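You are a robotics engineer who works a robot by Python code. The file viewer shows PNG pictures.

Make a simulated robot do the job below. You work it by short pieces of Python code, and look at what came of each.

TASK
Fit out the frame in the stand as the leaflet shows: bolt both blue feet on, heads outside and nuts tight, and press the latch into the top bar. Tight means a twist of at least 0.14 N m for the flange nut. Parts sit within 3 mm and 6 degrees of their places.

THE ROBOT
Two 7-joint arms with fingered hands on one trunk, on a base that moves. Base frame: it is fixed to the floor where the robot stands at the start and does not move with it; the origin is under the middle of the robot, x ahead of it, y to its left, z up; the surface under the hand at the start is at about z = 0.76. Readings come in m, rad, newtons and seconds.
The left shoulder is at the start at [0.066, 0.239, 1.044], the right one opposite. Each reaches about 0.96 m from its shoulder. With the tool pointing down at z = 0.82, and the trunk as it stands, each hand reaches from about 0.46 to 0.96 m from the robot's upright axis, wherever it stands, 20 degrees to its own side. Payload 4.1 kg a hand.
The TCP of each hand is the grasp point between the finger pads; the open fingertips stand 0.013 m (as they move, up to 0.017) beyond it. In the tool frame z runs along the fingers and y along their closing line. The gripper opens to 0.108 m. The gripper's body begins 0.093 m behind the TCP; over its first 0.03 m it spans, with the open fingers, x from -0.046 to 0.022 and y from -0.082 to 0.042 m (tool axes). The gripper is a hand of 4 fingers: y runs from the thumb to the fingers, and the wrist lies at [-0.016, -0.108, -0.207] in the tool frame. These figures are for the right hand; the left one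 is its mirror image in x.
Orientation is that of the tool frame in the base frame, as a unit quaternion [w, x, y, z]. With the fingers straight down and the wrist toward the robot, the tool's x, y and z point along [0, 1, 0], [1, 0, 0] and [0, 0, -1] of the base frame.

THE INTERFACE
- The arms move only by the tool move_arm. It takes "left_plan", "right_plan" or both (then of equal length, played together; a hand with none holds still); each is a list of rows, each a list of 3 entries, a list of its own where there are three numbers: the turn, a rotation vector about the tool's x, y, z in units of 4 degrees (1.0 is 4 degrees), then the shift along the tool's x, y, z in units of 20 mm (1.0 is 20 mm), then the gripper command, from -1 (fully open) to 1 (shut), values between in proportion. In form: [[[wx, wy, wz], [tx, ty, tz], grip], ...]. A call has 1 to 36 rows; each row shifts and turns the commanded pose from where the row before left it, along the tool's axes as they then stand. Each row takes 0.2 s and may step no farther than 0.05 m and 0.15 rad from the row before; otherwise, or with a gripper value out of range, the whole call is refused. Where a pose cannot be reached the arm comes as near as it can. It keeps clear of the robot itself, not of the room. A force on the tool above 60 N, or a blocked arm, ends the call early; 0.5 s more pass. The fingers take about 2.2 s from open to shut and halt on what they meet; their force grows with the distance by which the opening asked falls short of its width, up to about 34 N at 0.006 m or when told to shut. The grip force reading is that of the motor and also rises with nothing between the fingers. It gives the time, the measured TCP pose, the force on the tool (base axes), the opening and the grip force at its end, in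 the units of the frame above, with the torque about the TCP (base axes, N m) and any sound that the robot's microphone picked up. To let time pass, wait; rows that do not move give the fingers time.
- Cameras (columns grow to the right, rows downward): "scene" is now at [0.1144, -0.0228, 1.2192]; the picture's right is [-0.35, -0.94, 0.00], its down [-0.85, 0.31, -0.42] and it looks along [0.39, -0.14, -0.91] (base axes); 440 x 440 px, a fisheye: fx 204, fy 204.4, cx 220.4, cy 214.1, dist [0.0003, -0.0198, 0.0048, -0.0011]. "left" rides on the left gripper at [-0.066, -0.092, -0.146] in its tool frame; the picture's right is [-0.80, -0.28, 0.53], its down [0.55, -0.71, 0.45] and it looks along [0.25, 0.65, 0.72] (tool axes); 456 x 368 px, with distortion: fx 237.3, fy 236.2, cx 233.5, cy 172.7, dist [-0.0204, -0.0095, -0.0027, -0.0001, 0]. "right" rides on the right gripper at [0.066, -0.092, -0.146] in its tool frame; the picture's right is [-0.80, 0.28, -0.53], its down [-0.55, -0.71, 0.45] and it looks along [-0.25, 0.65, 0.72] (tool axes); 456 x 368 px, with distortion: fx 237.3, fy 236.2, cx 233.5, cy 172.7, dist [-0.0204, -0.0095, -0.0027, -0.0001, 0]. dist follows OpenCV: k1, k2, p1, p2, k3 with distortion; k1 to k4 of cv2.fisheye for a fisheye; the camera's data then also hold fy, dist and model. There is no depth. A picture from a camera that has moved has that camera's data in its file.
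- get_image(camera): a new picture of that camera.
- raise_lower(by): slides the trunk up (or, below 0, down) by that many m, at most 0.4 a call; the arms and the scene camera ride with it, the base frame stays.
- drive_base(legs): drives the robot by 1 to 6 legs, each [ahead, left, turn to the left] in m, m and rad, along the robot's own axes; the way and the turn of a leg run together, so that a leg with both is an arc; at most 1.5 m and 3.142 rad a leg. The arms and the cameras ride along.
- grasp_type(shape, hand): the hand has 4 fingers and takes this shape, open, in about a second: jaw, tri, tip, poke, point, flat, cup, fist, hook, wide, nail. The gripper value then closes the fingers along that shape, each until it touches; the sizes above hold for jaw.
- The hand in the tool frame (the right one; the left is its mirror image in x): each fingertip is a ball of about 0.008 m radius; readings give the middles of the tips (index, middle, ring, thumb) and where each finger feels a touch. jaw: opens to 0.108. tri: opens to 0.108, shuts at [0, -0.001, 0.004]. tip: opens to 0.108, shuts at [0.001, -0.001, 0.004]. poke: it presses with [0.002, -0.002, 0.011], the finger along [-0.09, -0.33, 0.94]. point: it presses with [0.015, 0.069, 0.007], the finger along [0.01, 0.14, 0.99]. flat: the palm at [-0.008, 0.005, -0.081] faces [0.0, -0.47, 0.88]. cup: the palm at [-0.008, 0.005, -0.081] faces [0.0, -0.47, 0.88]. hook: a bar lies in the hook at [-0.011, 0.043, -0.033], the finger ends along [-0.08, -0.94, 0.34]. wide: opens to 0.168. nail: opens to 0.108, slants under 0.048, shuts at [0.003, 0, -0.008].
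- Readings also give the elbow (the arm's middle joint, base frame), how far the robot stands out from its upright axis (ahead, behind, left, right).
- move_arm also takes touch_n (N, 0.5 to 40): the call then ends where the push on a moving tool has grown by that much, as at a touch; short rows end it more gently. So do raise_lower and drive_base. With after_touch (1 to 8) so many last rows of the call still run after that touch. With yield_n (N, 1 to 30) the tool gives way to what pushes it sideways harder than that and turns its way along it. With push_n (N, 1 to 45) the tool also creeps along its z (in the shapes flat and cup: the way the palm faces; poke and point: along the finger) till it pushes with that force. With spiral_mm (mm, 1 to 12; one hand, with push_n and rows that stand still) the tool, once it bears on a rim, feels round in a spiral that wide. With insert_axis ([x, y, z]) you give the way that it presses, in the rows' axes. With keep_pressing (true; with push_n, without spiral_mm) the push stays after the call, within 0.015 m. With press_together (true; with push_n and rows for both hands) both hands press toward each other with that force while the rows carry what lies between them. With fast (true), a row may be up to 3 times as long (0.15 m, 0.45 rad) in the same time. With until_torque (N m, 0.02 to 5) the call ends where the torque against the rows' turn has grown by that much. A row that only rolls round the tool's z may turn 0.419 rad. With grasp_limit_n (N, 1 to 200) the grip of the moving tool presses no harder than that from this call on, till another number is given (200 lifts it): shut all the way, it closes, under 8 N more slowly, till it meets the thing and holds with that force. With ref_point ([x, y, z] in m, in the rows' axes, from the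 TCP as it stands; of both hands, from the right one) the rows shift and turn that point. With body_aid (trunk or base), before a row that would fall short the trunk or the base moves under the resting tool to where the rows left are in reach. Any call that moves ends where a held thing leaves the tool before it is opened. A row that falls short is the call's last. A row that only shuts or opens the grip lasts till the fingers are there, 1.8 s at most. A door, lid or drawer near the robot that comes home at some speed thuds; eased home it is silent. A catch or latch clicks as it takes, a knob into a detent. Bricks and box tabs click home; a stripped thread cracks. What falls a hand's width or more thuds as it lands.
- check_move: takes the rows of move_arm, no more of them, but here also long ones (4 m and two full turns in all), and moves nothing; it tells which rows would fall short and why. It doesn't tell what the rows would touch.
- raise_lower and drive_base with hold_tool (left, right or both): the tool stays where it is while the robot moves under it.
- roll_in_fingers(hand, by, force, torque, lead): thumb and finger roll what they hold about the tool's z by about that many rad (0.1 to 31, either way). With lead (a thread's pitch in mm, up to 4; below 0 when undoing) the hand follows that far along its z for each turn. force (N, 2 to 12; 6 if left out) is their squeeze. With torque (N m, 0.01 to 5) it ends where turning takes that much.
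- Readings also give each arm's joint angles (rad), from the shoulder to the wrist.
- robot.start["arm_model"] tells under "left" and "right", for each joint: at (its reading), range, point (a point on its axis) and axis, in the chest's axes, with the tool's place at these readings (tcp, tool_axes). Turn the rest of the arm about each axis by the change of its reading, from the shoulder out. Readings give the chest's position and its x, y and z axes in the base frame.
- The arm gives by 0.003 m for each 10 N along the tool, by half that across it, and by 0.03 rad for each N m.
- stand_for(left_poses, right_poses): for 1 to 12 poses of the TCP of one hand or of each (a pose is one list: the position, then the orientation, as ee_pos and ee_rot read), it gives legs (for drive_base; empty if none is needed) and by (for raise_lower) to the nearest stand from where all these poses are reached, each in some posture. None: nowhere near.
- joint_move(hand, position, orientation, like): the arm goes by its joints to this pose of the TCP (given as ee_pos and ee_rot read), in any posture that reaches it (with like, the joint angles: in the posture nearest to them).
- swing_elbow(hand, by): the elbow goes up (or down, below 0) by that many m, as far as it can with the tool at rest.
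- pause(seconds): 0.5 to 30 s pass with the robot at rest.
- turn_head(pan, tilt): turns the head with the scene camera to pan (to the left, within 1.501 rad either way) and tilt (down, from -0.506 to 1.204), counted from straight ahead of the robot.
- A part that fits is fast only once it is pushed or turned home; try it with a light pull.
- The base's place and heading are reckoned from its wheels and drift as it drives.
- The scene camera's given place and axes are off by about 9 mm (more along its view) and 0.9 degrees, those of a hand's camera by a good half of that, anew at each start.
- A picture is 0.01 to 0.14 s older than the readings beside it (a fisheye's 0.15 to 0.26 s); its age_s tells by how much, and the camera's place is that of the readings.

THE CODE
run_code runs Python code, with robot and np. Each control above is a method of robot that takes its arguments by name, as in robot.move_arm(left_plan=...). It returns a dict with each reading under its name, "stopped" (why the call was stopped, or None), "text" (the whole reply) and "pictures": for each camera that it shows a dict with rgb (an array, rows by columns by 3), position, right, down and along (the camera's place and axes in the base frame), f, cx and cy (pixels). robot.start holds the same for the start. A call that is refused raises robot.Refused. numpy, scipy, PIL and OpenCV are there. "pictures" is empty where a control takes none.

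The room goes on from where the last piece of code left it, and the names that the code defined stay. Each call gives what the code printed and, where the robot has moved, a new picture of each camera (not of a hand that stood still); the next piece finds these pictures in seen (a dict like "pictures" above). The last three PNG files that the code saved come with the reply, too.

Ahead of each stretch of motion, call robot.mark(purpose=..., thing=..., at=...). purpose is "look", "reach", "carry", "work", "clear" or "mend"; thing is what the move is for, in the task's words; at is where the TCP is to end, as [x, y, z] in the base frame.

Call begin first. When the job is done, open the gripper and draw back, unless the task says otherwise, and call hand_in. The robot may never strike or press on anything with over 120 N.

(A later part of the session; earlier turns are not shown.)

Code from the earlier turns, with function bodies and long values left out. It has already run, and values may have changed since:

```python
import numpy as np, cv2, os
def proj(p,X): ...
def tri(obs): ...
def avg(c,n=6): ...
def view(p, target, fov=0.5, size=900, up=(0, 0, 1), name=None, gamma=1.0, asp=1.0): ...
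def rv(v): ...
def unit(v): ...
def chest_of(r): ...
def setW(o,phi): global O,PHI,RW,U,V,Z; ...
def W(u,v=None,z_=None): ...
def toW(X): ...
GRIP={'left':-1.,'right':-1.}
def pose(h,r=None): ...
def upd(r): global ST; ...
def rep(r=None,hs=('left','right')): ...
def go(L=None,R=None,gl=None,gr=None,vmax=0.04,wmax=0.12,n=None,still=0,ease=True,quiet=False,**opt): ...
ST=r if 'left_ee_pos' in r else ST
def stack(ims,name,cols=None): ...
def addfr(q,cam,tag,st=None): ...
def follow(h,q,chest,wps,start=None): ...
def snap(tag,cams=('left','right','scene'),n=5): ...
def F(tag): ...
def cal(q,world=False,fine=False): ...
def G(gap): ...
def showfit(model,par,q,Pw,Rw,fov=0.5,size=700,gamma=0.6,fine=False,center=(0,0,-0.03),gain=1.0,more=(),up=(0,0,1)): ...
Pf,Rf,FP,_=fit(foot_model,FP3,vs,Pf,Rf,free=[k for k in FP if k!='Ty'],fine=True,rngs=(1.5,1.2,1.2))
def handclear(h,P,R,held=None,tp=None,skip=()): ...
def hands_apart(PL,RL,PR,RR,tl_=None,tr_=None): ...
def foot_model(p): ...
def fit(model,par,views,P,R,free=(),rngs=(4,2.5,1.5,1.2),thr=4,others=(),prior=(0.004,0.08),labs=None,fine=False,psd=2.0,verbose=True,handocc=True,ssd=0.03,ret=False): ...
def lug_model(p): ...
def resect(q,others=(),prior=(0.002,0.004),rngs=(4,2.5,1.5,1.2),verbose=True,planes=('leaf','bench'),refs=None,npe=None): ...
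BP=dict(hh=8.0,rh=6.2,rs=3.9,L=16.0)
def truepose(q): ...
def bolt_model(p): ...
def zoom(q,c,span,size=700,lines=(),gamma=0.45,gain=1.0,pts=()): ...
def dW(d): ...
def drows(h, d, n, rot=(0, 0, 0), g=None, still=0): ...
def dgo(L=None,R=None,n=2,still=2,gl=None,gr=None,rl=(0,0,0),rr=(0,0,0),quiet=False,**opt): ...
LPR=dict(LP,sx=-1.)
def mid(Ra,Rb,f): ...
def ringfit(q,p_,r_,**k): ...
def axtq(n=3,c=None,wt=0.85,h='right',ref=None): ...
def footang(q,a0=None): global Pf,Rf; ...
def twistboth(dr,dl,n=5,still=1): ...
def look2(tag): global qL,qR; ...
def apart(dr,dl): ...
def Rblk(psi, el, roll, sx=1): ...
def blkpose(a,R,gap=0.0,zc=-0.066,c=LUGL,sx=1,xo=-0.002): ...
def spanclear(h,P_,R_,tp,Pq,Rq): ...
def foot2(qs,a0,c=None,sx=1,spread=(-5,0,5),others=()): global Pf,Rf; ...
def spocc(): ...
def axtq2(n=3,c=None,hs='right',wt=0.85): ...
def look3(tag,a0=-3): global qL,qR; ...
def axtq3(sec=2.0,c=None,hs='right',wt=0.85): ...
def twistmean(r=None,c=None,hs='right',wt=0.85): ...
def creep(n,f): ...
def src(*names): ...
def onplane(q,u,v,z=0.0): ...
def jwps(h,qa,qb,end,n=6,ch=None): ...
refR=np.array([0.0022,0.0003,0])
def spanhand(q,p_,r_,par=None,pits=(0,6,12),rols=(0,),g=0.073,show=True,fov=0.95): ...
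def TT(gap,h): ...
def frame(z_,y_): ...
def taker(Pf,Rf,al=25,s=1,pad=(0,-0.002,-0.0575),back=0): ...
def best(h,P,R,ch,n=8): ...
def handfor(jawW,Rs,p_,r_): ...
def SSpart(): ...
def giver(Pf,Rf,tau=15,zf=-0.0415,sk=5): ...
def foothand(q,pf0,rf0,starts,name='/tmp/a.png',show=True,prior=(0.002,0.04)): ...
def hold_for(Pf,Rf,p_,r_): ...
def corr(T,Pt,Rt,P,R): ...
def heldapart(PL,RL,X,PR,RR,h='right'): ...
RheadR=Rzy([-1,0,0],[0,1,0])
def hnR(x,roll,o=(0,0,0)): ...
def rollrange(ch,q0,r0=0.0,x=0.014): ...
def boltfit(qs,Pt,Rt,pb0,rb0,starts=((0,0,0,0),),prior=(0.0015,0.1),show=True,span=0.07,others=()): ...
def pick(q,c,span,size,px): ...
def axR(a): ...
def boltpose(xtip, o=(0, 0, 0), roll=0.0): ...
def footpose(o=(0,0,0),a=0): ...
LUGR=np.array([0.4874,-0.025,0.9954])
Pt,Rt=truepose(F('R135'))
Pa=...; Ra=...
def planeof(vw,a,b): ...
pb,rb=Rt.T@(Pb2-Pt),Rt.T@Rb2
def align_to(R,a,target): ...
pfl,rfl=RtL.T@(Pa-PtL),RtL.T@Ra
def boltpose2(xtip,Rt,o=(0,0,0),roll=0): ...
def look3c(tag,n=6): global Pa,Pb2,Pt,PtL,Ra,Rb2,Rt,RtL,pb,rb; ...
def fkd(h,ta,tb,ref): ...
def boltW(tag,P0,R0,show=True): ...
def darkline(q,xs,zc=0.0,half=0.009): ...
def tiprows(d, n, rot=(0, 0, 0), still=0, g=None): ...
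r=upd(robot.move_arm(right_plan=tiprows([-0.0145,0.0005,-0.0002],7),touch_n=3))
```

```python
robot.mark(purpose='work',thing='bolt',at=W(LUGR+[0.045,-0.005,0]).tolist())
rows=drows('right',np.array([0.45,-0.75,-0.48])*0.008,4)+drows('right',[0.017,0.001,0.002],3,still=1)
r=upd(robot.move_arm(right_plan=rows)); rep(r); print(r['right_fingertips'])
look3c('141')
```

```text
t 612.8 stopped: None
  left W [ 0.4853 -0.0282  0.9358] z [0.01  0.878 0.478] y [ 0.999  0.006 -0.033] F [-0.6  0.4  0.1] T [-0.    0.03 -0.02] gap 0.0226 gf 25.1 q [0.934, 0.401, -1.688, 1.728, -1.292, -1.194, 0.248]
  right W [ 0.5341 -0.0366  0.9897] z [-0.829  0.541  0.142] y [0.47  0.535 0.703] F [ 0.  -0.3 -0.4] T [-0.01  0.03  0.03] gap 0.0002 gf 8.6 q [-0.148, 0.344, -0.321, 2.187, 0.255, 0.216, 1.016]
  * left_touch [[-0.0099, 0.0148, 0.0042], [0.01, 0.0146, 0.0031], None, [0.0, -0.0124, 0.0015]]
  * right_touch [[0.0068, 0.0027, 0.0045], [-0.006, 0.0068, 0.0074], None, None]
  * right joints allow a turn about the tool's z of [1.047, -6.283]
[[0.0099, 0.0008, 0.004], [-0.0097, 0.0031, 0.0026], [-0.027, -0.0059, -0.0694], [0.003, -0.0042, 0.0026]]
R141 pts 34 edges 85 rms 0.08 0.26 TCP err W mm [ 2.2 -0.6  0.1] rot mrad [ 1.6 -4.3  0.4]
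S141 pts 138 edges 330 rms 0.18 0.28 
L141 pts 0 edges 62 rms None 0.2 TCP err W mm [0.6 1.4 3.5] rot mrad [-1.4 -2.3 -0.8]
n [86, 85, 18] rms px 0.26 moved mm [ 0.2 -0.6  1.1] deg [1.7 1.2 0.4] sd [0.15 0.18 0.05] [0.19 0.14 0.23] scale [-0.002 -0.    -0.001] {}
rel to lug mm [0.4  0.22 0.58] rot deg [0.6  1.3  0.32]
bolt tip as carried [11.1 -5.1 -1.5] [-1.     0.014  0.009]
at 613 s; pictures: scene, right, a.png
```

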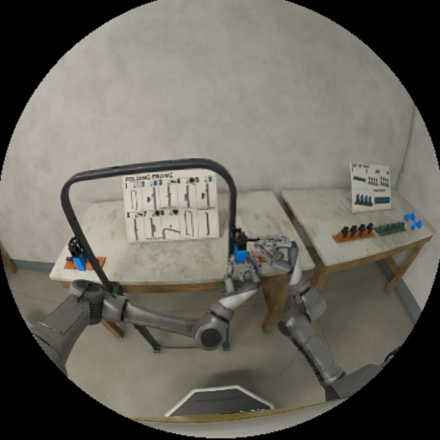

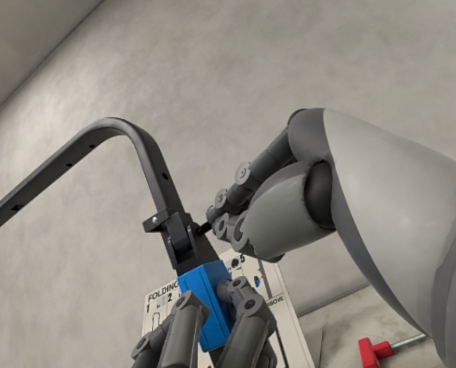

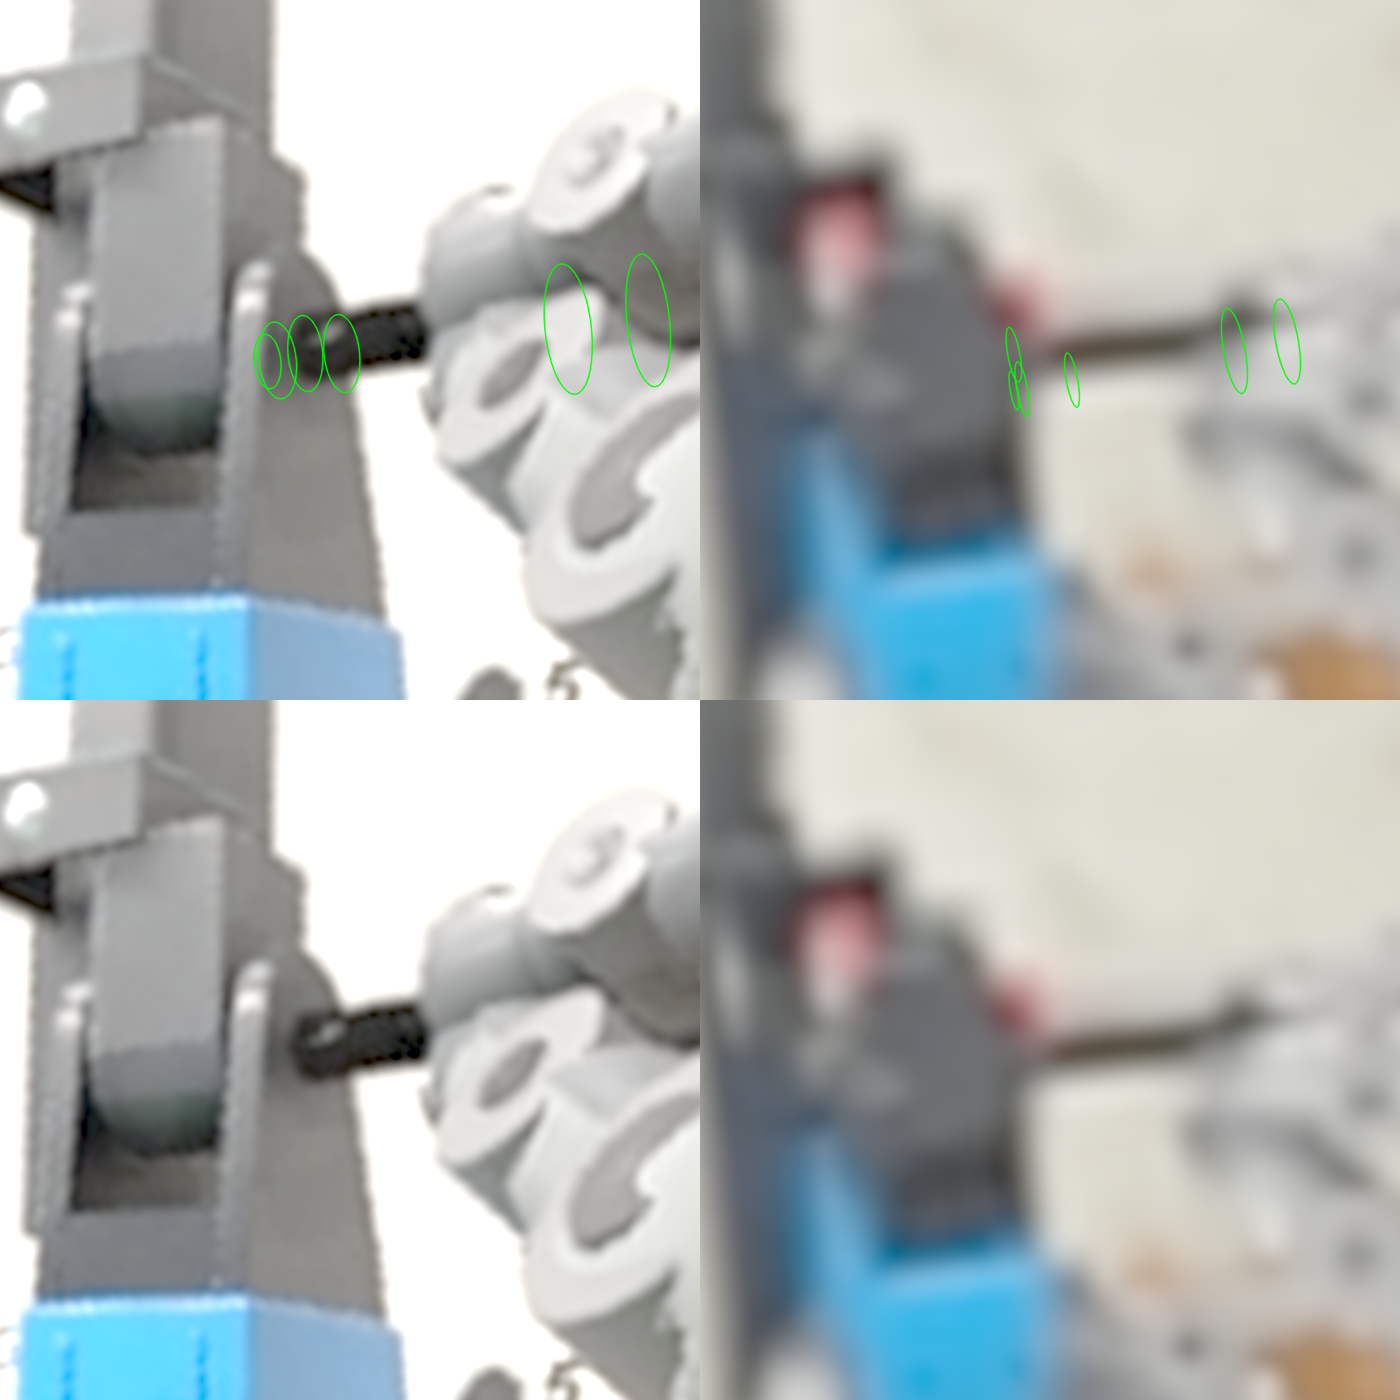

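```python
print(darkline(F('S141'),np.arange(0.018,0.040,0.003),0.0,0.011))
P_,R_=boltW('141',W(LUGR+[0.044,-0.002,0.001]),axR(unit(RW@np.array([-1,0.05,-0.02]))))
print('tips',((toW(np.array(ST['right_fingertips'])@Rt.T+Pt)-LUGR)*1000).round(1)); print('touch',[((toW(Rt@np.array(t)+Pt)-LUGR)*1000).round(1) for t in ST['right_touch'] if t])
s=F('R139'); P9,R9=truepose(s); print('touch before',[((toW(R9@np.array(t)+P9)-LUGR)*1000).round(1) for t in s['st']['right_touch'] if t])
```

```text
[-0.74, -0.99, -1.17, -1.46, -2.17, -2.95, -3.47, -3.54]
n [27, 36] rms px 0.17 moved mm [ 1.6 -3.2  0.2] deg [ 0.3 -0.4  3.6] sd [0.23 0.7  0.6 ] [2.78 1.29 1.66] scale [ 0.001 -0.   ] {}
tip [12.8 -1.4  0.2] axis [-0.993  0.112 -0.028]
tips [[ 43.  -16.1   2.4]
 [ 51.3  -2.9  -9.8]
 [112.1 -35.4 -38.2]
 [ 43.9 -15.   -6.1]]
touch [array([ 44.4, -12.8,   1.6]), array([47.9, -0.7, -4. ])]
touch before [array([37.5, -7.8,  3.2]), array([38.1,  5.4, -1.7])]
at 613 s; pictures: a.png
```

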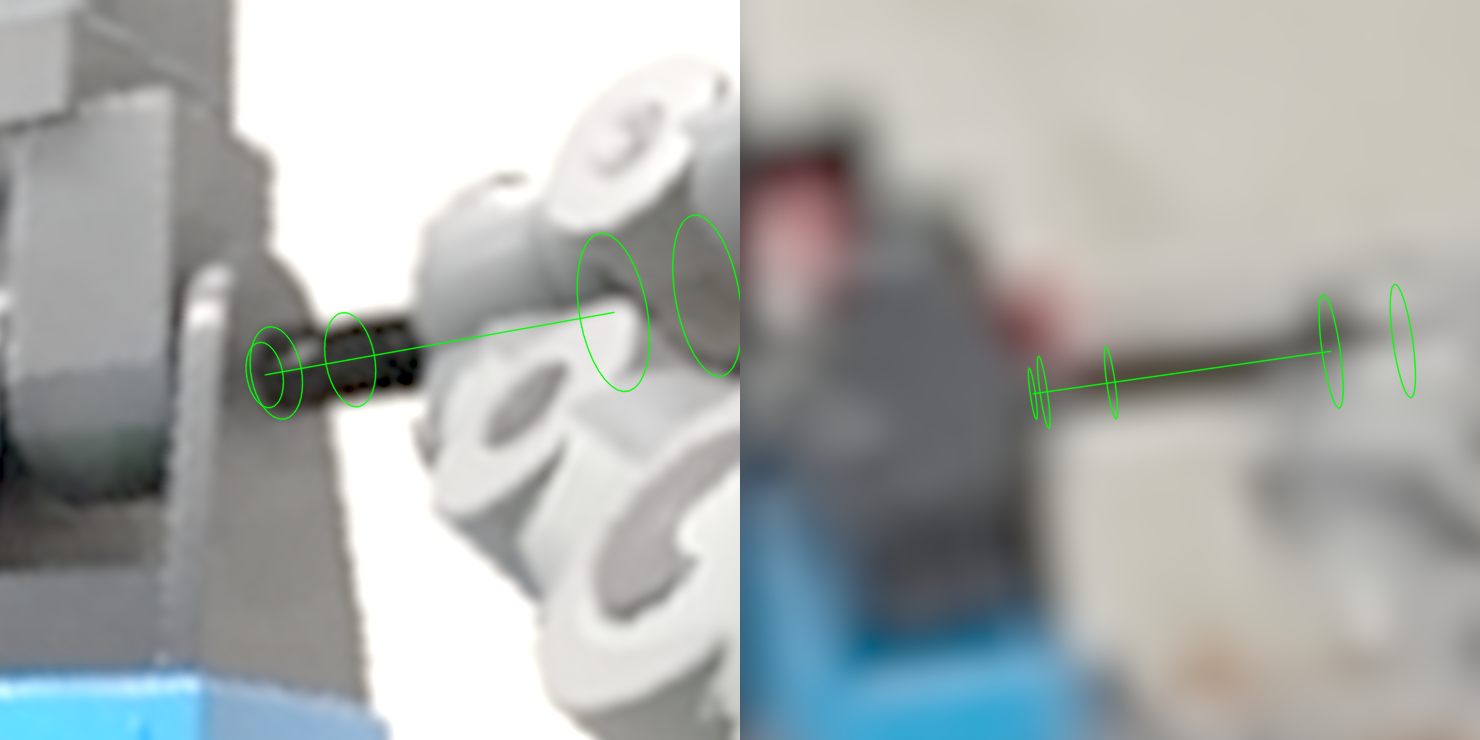

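```python
P_=P_+R_[:,0]*0.0006; pb,rb=Rt.T@(P_-Pt),Rt.T@R_
robot.mark(purpose='mend',thing='bolt',at=W(LUGR+[0.028,-0.005,-0.004]).tolist())
r=upd(robot.move_arm(right_plan=tiprows([-0.0015,0.0009,0],4,rot=(0,0.024,0.108)),touch_n=3)); print(r['stopped'])
if not r['stopped']:
    r=upd(robot.move_arm(right_plan=tiprows([-0.0155,0.0002,0],9),touch_n=3))
rep(r); print(r['right_fingertips']); look3c('142'); print(fkd('right','R141','R142',pb+0.033*rb[:,0]))
```

```text
None
t 616.4 stopped: None
  left W [ 0.4854 -0.0281  0.9358] z [0.007 0.88  0.475] y [ 0.999  0.009 -0.031] F [ 0.5  0.6 -0.4] T [-0.06 -0.03  0.04] gap 0.0227 gf 25.1 q [0.934, 0.401, -1.688, 1.728, -1.29, -1.194, 0.248]
  right W [ 0.5196 -0.0321  0.9893] z [-0.877  0.454  0.158] y [0.427 0.584 0.69 ] F [ 1.1 -1.8 -0.4] T [-0.04 -0.01 -0.01] gap 0.0002 gf 12.2 q [-0.094, 0.412, -0.368, 2.152, 0.298, 0.262, 1.07]
  * left_touch [[-0.0097, 0.0154, 0.0038], [0.0093, 0.0156, 0.0041], None, [0.0001, -0.0115, 0.0036]]
  * right_touch [None, [-0.0142, 0.0157, -0.0001], None, None]
  * right joints allow a turn about the tool's z of [1.222, -6.283]
[[0.0092, 0.0, 0.0026], [-0.0109, -0.0023, 0.0009], [-0.0267, -0.0052, -0.0709], [0.003, -0.0042, 0.0026]]
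R142 pts 14 edges 103 rms 0.14 0.27 TCP err W mm [ 2.6 -2.2  0.3] rot mrad [ 3.1 -0.7 -0.6]
S142 pts 137 edges 326 rms 0.14 0.28 
L142 pts 0 edges 63 rms None 0.19 TCP err W mm [0.5 0.7 3.3] rot mrad [ 1.4 -0.9 -2.9]
n [51, 88, 16] rms px 0.26 moved mm [0.1 0.5 0.4] deg [0.1 1.2 0.3] sd [0.17 0.18 0.07] [0.21 0.15 0.35] scale [0.003 0.    0.002] {}
rel to lug mm [ 0.3   1.61 -0.1 ] rot deg [-1.18  1.14  0.37]
bolt tip as carried [-2.7 -2.1  1. ] [-1.     0.011 -0.003]
(array([-14.72,   0.21,   3.07]), array([-15.32,   0.78,   0.36]))
at 617 s; pictures: scene, right, a.png
```

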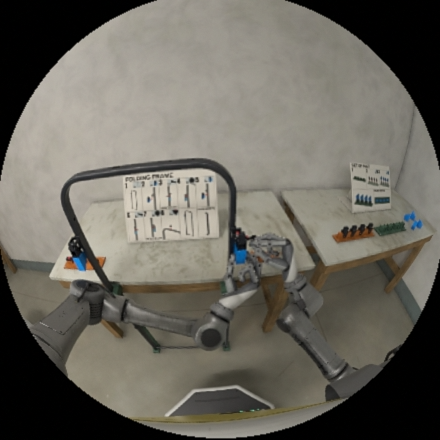

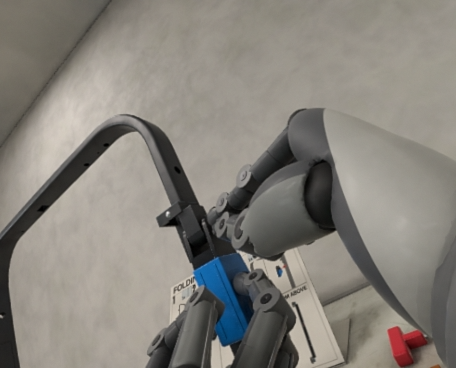

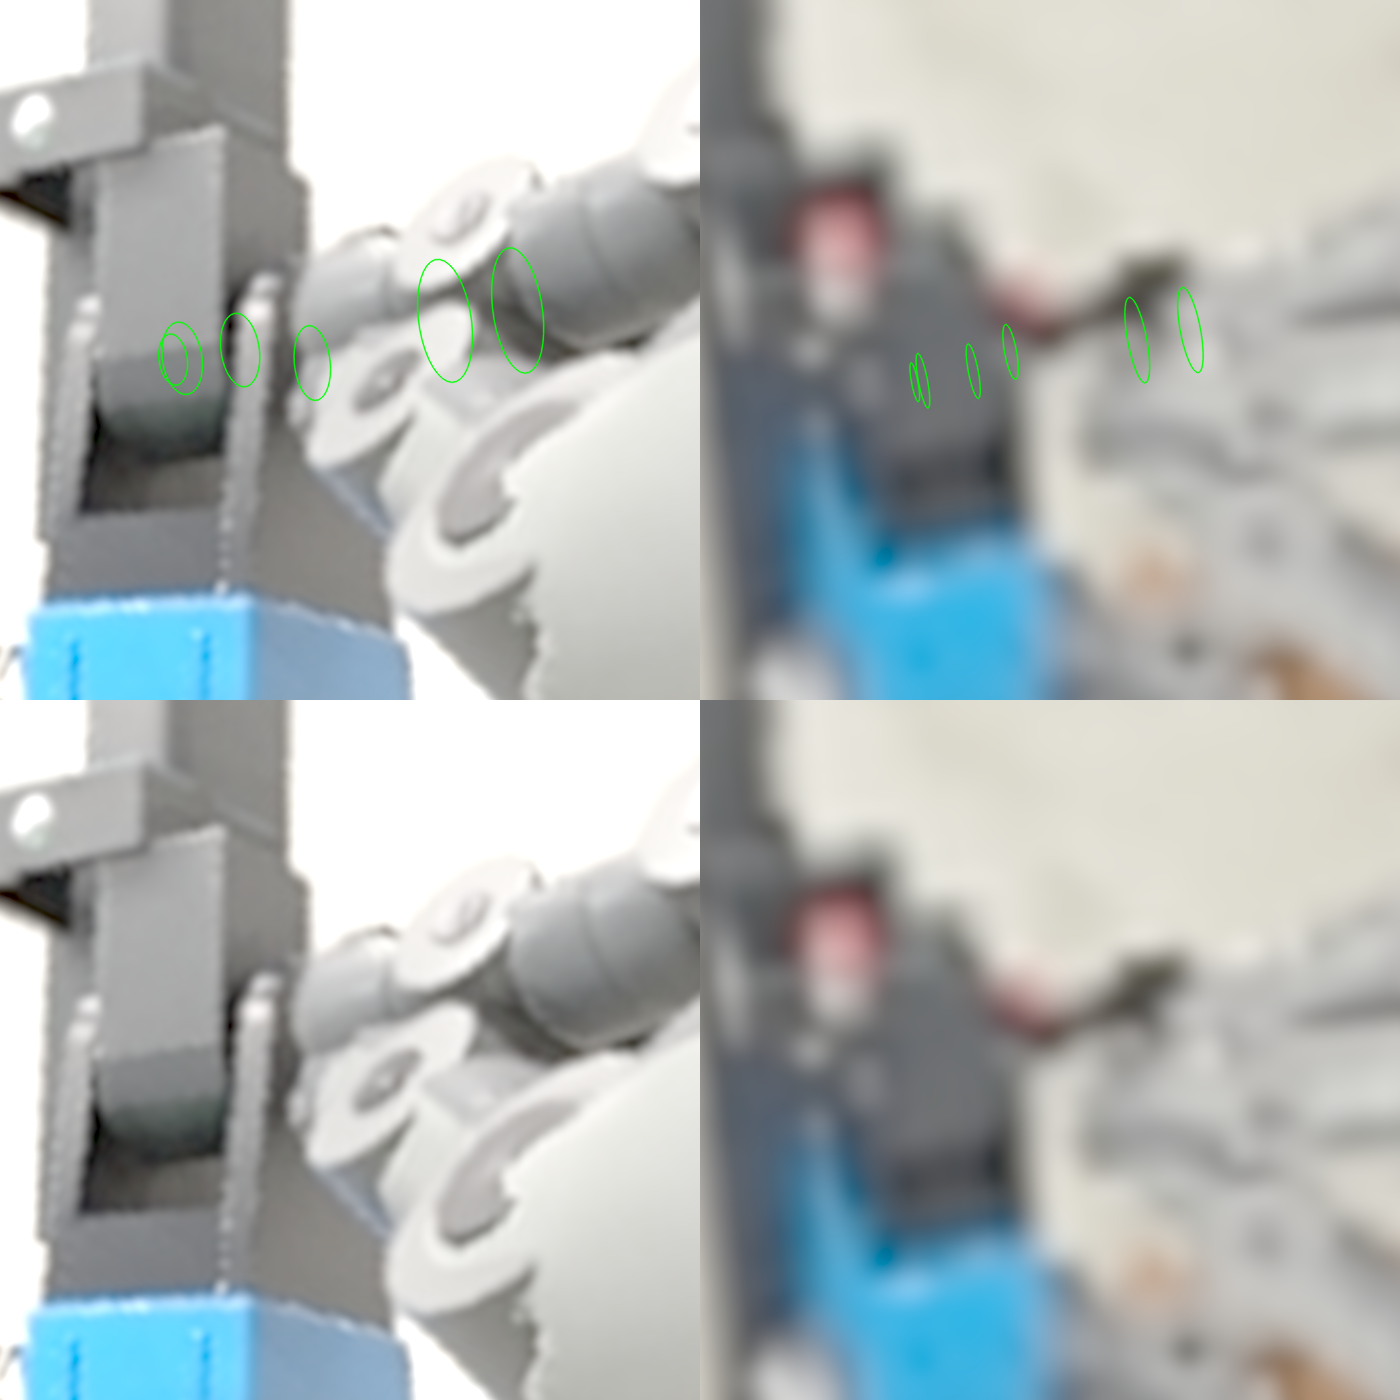

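```python
q=addfr(avg('scene',12),'scene','S143'); q['e']=F('S142')['e']
c=W(LUGR+[0.022,0.003,0]); vw=view(cal(q,fine=True),c,0.07/np.linalg.norm(c-q['position']),900)
g=vw['rgb']; g=255*np.clip((g-30)/(200-30),0,1)**0.9
im=np.ascontiguousarray(g.astype(np.uint8))
for x in(0.0079,0.0126,0.02,0.03,0.04,0.05):
    for v in(-0.005,0,0.005,0.01,0.015):
        u_,v_=proj(vw,W(LUGR+[x,v,0])); cv2.circle(im,(int(u_),int(v_)),2,(0,255,0) if v==0 else (255,255,0),-1)
tc=Rt@np.array(ST['right_touch'][1])+Pt; u_,v_=proj(vw,tc); cv2.circle(im,(int(u_),int(v_)),5,(255,0,0),1)
for t_ in np.array(ST['right_fingertips'])[[0,1,3]]@Rt.T+Pt: u_,v_=proj(vw,t_); cv2.circle(im,(int(u_),int(v_)),90,(0,0,255),1)
stack([im],'/tmp/a.png')
print('touch',((toW(tc)-LUGR)*1000).round(1),'tips',((toW(np.array(ST['right_fingertips'])@Rt.T+Pt)-LUGR)*1000).round(1).tolist())
stack([zoom(F('L142'),W(LUGR+[0.015,0,-0.01]),0.12,size=700,gain=1.2),zoom(F('R142'),W(LUGR+[0.025,0,0]),0.06,size=700,gamma=0.35)],'/tmp/b.png')
```

```text
touch [44.8  9.4 -4.9] tips [[30.5, -14.3, 1.1], [35.5, -2.8, -14.9], [100.7, -26.5, -39.4], [30.1, -12.5, -6.2]]
at 621 s; pictures: a.png, b.png
```

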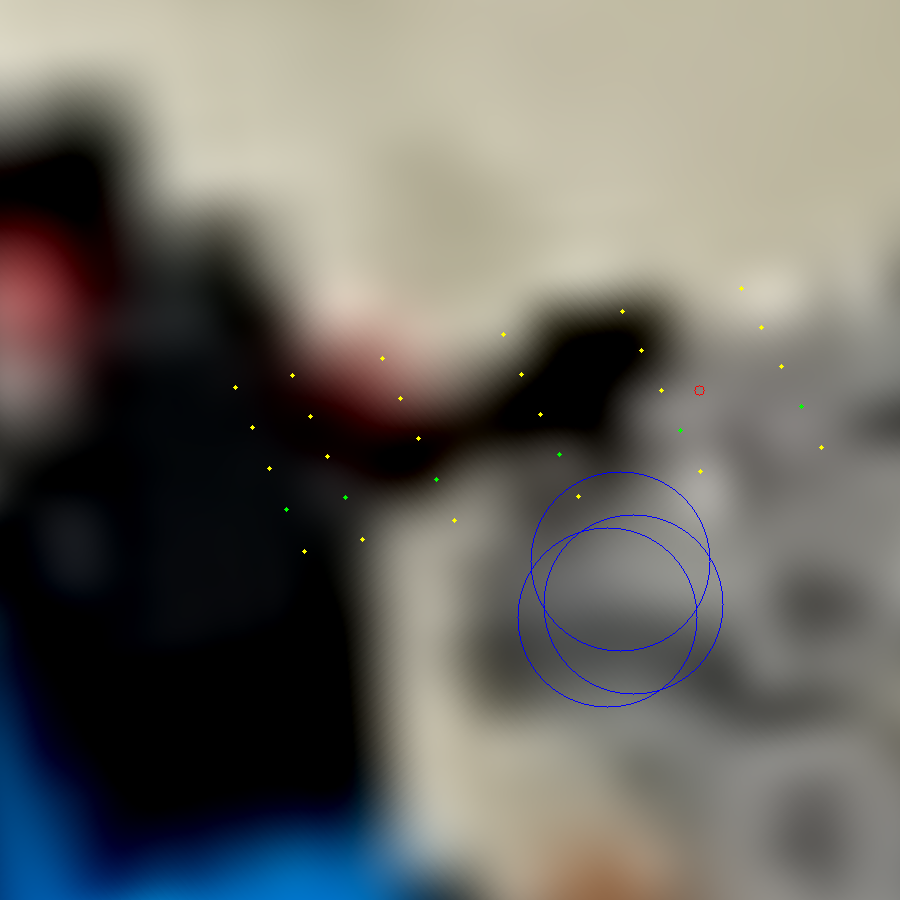

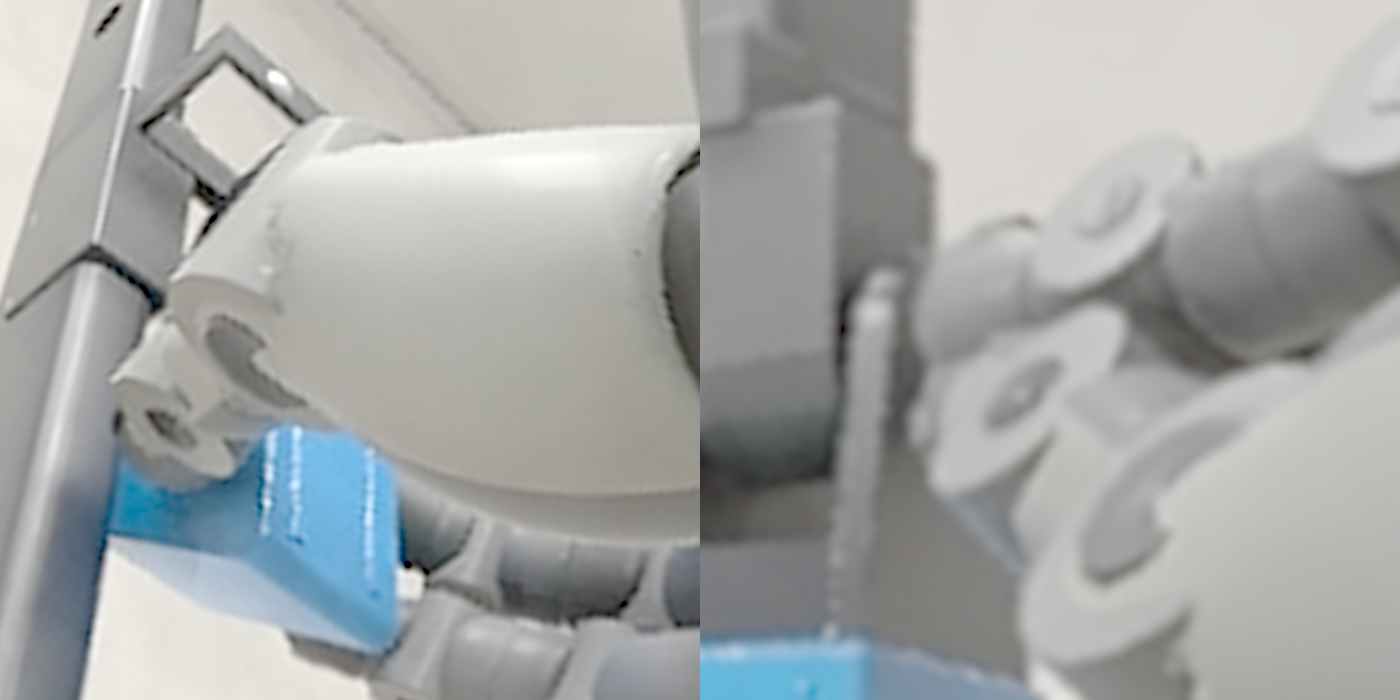

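```python
robot.mark(purpose='mend',thing='bolt',at=W(LUGR+[0.04,-0.022,-0.006]).tolist())
r=dgo(R=[0.005,-0.014,-0.001],n=5,still=1); print(r['right_fingertips'],r['left_force'])
look3c('144')
```

```text
t 622.7 stopped: None
  right W [ 0.5235 -0.0442  0.9873] z [-0.877  0.454  0.158] y [0.427 0.584 0.69 ] F [ 0.2 -0.   0.3] T [-0.03  0.01 -0.01] gap 0.0002 gf 12.5 q [-0.127, 0.422, -0.372, 2.173, 0.295, 0.276, 1.07]
  * left_touch [[-0.0095, 0.0153, 0.0032], [0.0095, 0.0151, 0.0039], None, [-0.0004, -0.0121, 0.0027]]
  * right joints allow a turn about the tool's z of [1.047, -6.283]
[[0.0092, 0.0, 0.0026], [-0.0109, -0.0023, 0.0009], [-0.0267, -0.0052, -0.0709], [0.003, -0.0042, 0.0026]] [1.2, 0.1, -0.5]
R144 pts 7 edges 104 rms 0.08 0.23 TCP err W mm [ 2.1 -1.4  0.1] rot mrad [ 1.3 -0.1  0.4]
S144 pts 131 edges 325 rms 0.13 0.29 
L144 pts 0 edges 63 rms None 0.21 TCP err W mm [-0.1 -0.1  2. ] rot mrad [-0.4 -0.9 -0.6]
n [46, 91, 19] rms px 0.27 moved mm [-0.1 -0.1  0.6] deg [ 0.7  0.7 -0.2] sd [0.19 0.2  0.07] [0.23 0.17 0.36] scale [ 0.002 -0.     0.001] {}
rel to lug mm [0.19 0.73 0.04] rot deg [-0.44  0.8  -0.26]
bolt tip as carried [  0.6 -13.5  -1.3] [-1.     0.01  -0.002]
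at 623 s; pictures: scene, right, a.png
```

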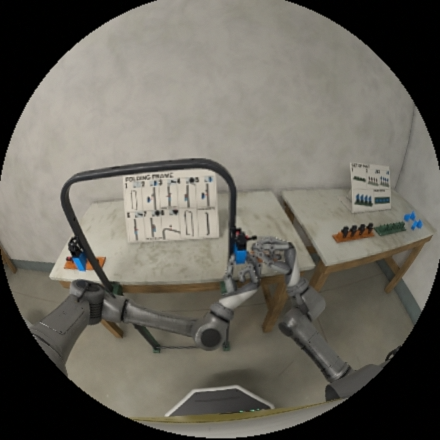

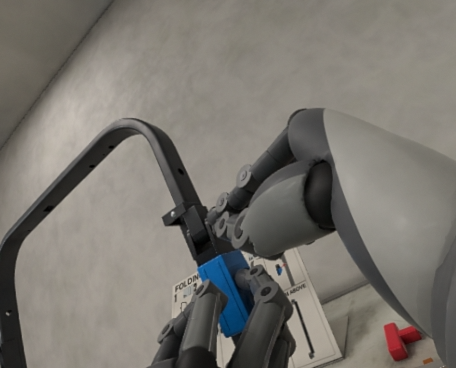

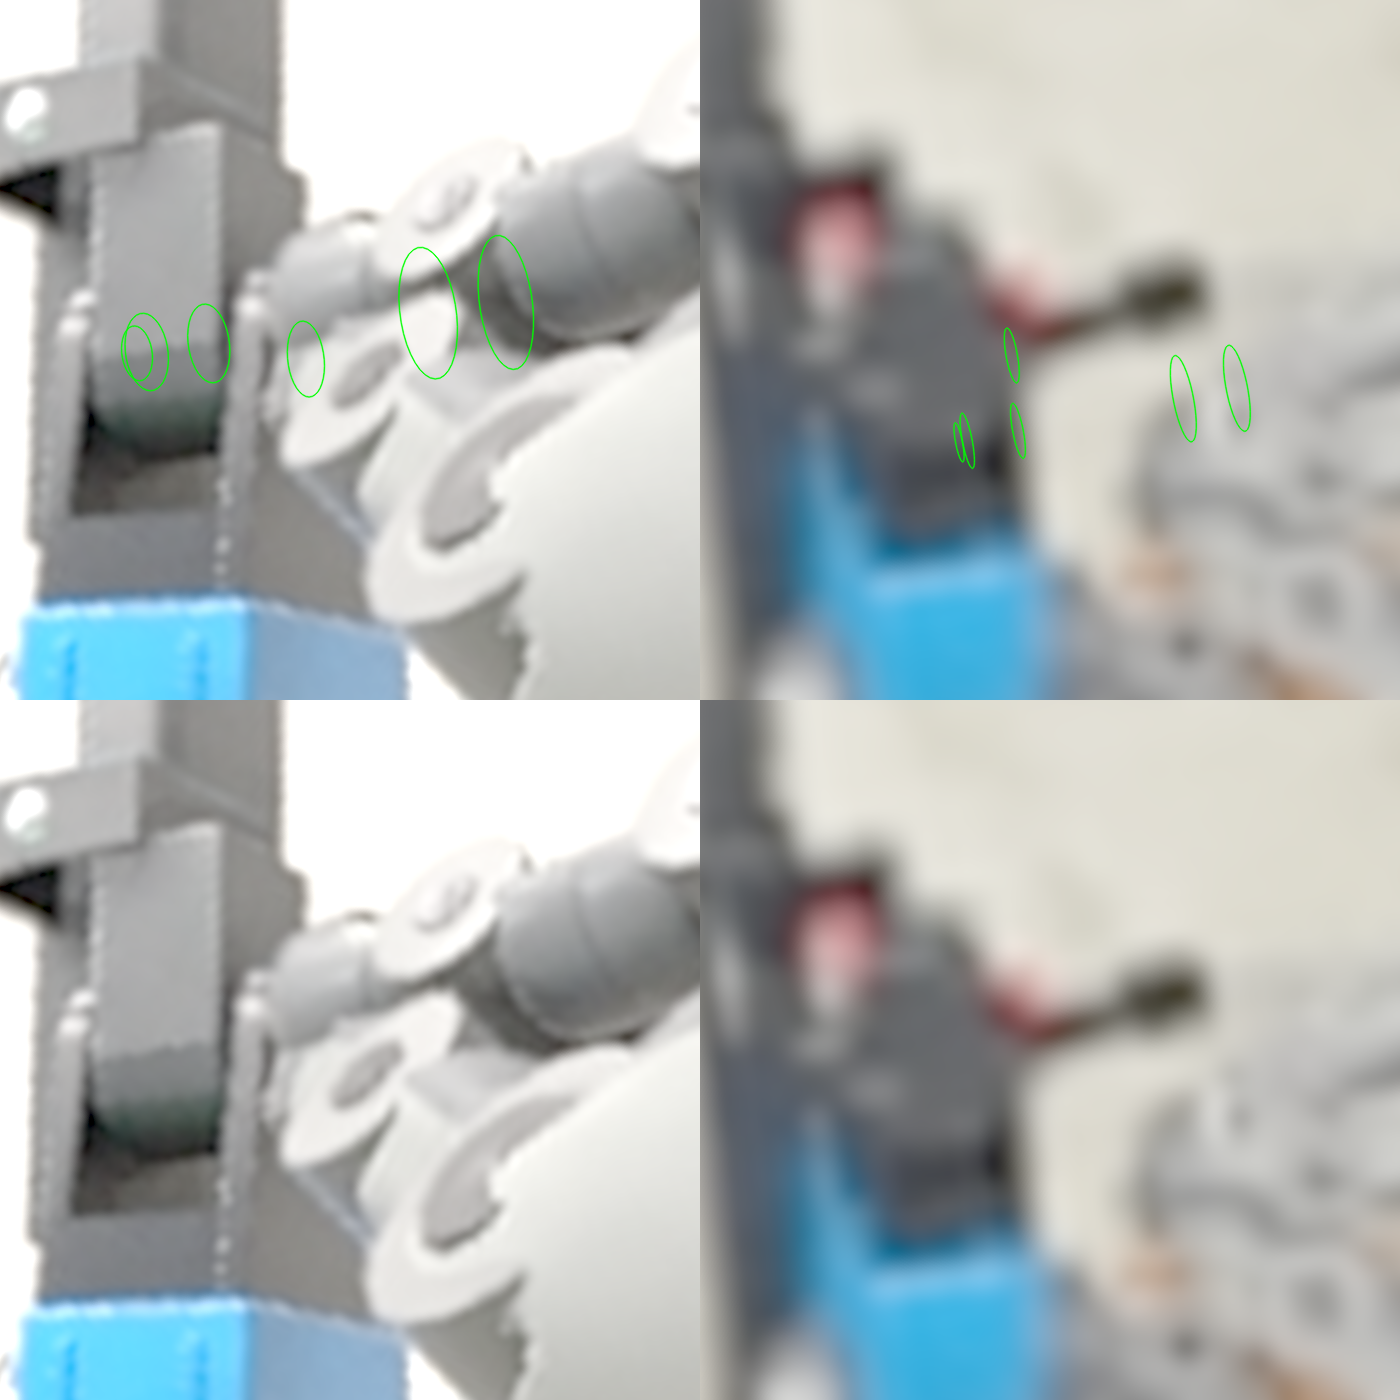

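```python
PR,RR=pose('right'); ch=chest_of(ST); PL,RL=pose('left')
Rn35=RheadR@rv([0,0,np.radians(-35)]); e_=(W(LUGR+[0.072,0.004,0.0]),Rn35); tR=corr(e_,Pt,Rt,PR,RR)
wr=[(PR+dW([0.022,-0.002,0.002]),mid(RR,tR[1],0.3)),tR]
print(follow('right',np.array(ST['right_joint angles']),ch,wr)[-1],hands_apart(PL,RL,*e_,tr_=TT(0.108,'right')),handclear('right',*e_,tp=TT(0.108,'right')))
robot.mark(purpose='mend',thing='bolt',at=W(LUGR+[0.035,0.006,0]).tolist())
r=go(R=wr,vmax=0.02,still=1)
r=upd(robot.grasp_type(shape='nail',hand='right')); GRIP['right']=-1
look3c('145')
stack([zoom(F('R145'),W(LUGR+[0.025,0.003,0]),0.06,size=740,gain=1.3),zoom(F('S145'),W(LUGR+[0.025,0.003,0]),0.08,size=740)],'/tmp/a.png')
```

```text
(array([ 0.21,  1.04, -0.65,  2.  ,  0.47,  0.54,  1.55]), np.float64(0.0), (np.float64(0.104), 'wr-lugR'), (array([ 0.93, -0.4 ,  0.95]), array([ 0.76, -0.1 ,  0.92]))) (0.0107, 'f2-th1') (0.0635, 'th1-lugR')
t 625.1 stopped: None
  right W [ 0.5584 -0.0205  0.9953] z [-1.     0.003  0.005] y [0.005 0.819 0.574] F [-0.2 -0.4 -0.8] T [-0.    0.03  0.02] gap 0.0002 gf 11.7 q [0.199, 1.047, -0.644, 2.0, 0.464, 0.545, 1.552]
  * left_touch [[-0.0097, 0.0153, 0.0041], [0.0088, 0.0146, 0.0041], None, [0.0004, -0.012, 0.0028]]
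  * right joints allow a turn about the tool's z of [1.222, -5.934]
R145 pts 53 edges 241 rms 0.14 0.26 TCP err W mm [0.7 1.1 1.2] rot mrad [ 4.3 -3.  -0.3]
S145 pts 124 edges 334 rms 0.14 0.28 
L145 pts 0 edges 64 rms None 0.2 TCP err W mm [0.4 1.2 3.2] rot mrad [-1.4 -1.2 -2.5]
n [71, 83, 19] rms px 0.25 moved mm [0.5 0.1 1.2] deg [ 0.6  0.7 -0.4] sd [0.19 0.1  0.07] [0.2  0.18 0.3 ] scale [ 0.005 -0.004  0.001] {}
rel to lug mm [0.98 0.82 0.61] rot deg [-0.46  0.73 -0.48]
bolt tip as carried [34.4 -4.8  3.6] [-0.882 -0.466 -0.068]
at 626 s; pictures: scene, right, a.png
```

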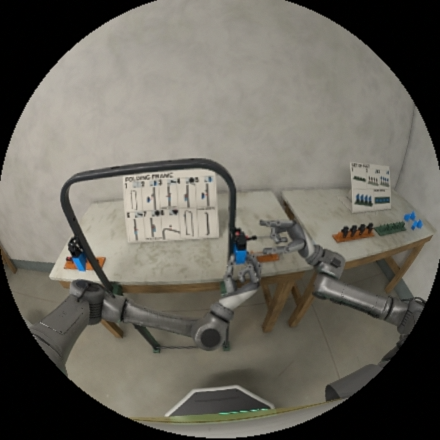

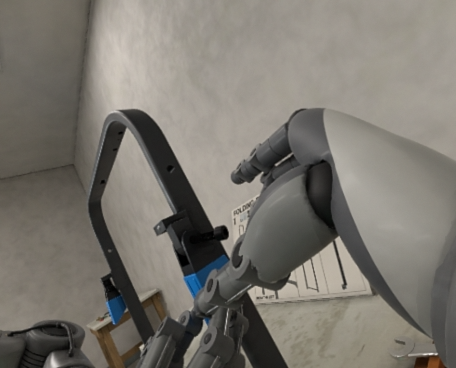

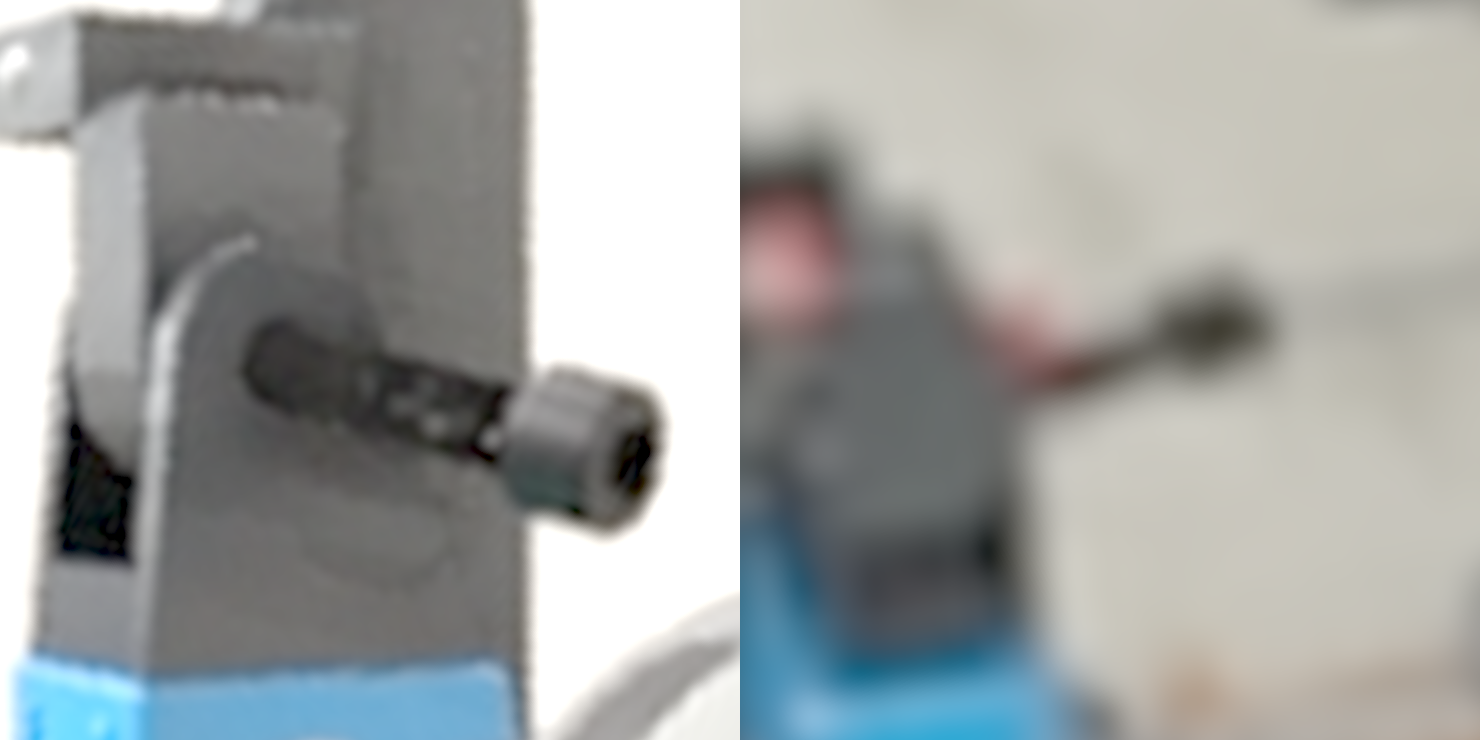

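```python
c=W(LUGR+[0.025,0.003,0])
top,e=tri([pick(F('R145'),c,0.06,740,(632,455)),pick(F('S145'),c,0.08,740,(1262-740,315))]); print('head top',((toW(top)-LUGR)*1000).round(1),e)
ax=unit(W(LUGR+[0.011,0.0015,-0.0005])-top)
oth=[(foot_model(FP)[3],Pa,Ra),(lug_model(LPR)[3],W(LUGR),RW)]
P_,R_,BP2,ob=fit(bolt_model,dict(BP,rs=3.3,rh=5.9),[(F('R145'),None),(F('S145'),None)],top+0.008*ax,axR(ax),fine=True,prior=(0.003,0.08),ssd=0.002,rngs=(3,2,1.5,1.2),others=oth,free=('rs','rh','hh'))
print('underside',((toW(P_)-LUGR)*1000).round(1),'axis',(RW.T@R_[:,0]).round(3),'tip',((toW(P_+0.033*R_[:,0])-LUGR)*1000).round(1))
stack([showfit(bolt_model,BP2,F(t),P_,R_,fov=sp/np.linalg.norm(F(t)['position']-P_),size=740,fine=True,center=(0.01,0,0),gain=1.2) for t,sp in(('R145',0.055),('S145',0.08))],'/tmp/a.png')
```

```text
head top [46.3 14.3 -6.8] [array([-1.1,  1.2]), array([ 0.2, -1.1])]
n [98, 74] rms px 0.2 moved mm [-0.  -0.1 -0.2] deg [3.3 1.8 1.6] sd [0.31 0.15 0.06] [2.92 0.24 0.41] scale [ 0.    -0.001] {'rs': (3.61, 0.05), 'rh': (6.2, 0.07), 'hh': (7.22, 0.22)}
underside [38.9 11.5 -5.6] axis [-0.93  -0.309  0.199] tip [8.2 1.3 0.9]
at 626 s; pictures: a.png
```

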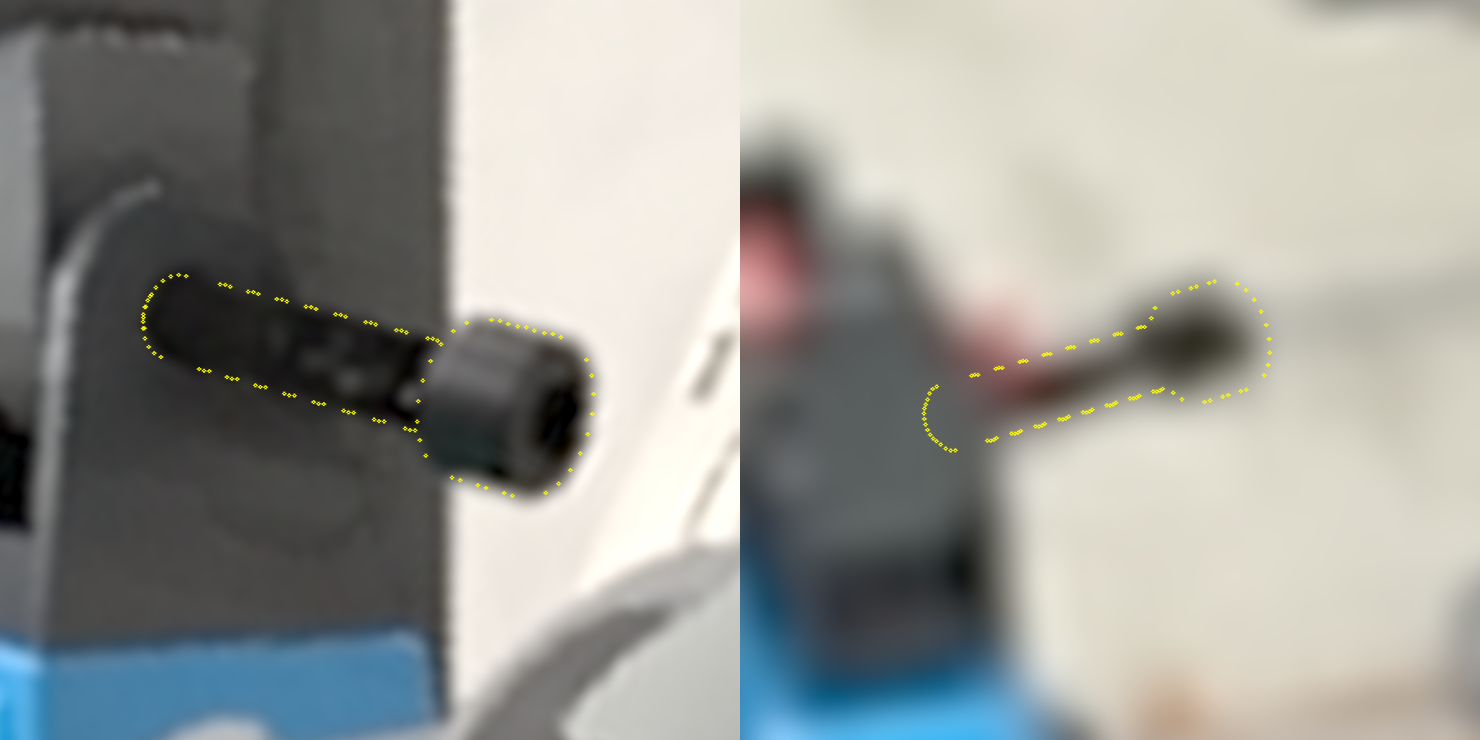

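```python
Pbo,Rbo=P_,R_; PR,RR=pose('right')
Rg=align_to(Rt,np.array([0,0,1.]),Rbo[:,0]); e_=(Pbo-Rg@(refR+[0,0,0.0005]),Rg); tR=corr(e_,Pt,Rt,PR,RR)
wr=[(tR[0]-tR[1][:,2]*0.012,tR[1]),tR]
print(follow('right',np.array(ST['right_joint angles']),ch,wr)[-1],hands_apart(PL,RL,*e_,tr_=TT(0.05,'right')),handclear('right',*e_,tp=TT(0.05,'right')))
robot.mark(purpose='mend',thing='bolt',at=tR[0].tolist())
r=go(R=wr,gr=G(0.025),n=8,still=2); print(r['right_fingertips'])
snap('146',('right','scene'),5)
for t in('R146','S146'): resect(F(t),others=[oth[0]])
Pt,Rt=truepose(F('R146'))
P_,R_,_,ob=fit(bolt_model,BP2,[(F('R146'),None),(F('S146'),None)],Pbo,Rbo,fine=True,prior=(0.002,0.05),ssd=0.002,rngs=(3,2,1.5,1.2),others=oth)
print('underside',((toW(P_)-LUGR)*1000).round(1),'axis',(RW.T@R_[:,0]).round(3),'in tool',(Rt.T@(P_-Pt)*1000).round(1),(Rt.T@R_[:,0]).round(2))
stack([showfit(bolt_model,BP2,F(t),P_,R_,fov=sp/np.linalg.norm(F(t)['position']-P_),size=740,fine=True,center=(0.005,0,0),gain=1.2) for t,sp in(('R146',0.07),('S146',0.09))],'/tmp/a.png')
```

```text
(array([ 0.46,  0.94, -0.94,  1.69,  0.42,  0.97,  1.77]), np.float64(0.0), (np.float64(0.072), 'wr-bench'), (array([ 0.89, -0.31,  0.95]), array([ 0.73, -0.03,  0.87]))) (0.0062, 'f3-th1') (0.0232, 'f1-lugR')
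t 628.5 stopped: None
  right W [ 0.5251 -0.0129  0.9872] z [-0.931 -0.306  0.199] y [-0.136  0.796  0.59 ] F [-0.7  0.8  0. ] T [ 0.01  0.02 -0.02] gap 0.0245 gf 0.0 q [0.454, 0.939, -0.92, 1.703, 0.407, 0.958, 1.773]
  * left_mean force [0.39, -0.12, -0.24]
  * left_touch [[-0.0095, 0.015, 0.0037], [0.009, 0.0154, 0.0041], None, [-0.0003, -0.0118, 0.0027]]
  * right_mean force [-0.16, -0.19, -0.11]
  * right joints allow a turn about the tool's z of [1.396, -1.396]
[[0.0021, 0.0195, -0.0077], [-0.0101, -0.004, -0.0505], [-0.0273, -0.0075, -0.0602], [-0.0002, -0.0212, -0.0079]]
R146 pts 29 edges 263 rms 0.1 0.27 TCP err W mm [-0.7  1.6  0.1] rot mrad [ 0.6 -0.  -0.6]
S146 pts 116 edges 330 rms 0.14 0.28 
n [47, 78] rms px 0.22 moved mm [-0.5 -0.1 -0.1] deg [ 0.2  1.4 -2.2] sd [0.29 0.1  0.1 ] [2.57 0.26 0.32] scale [ 0. -0.] {}
underside [38.3 11.4 -5.8] axis [-0.912 -0.345  0.222] in tool [ 3.5 -0.6 -0. ] [ 0.04 -0.02  1.  ]
at 629 s; pictures: scene, right, a.png
```

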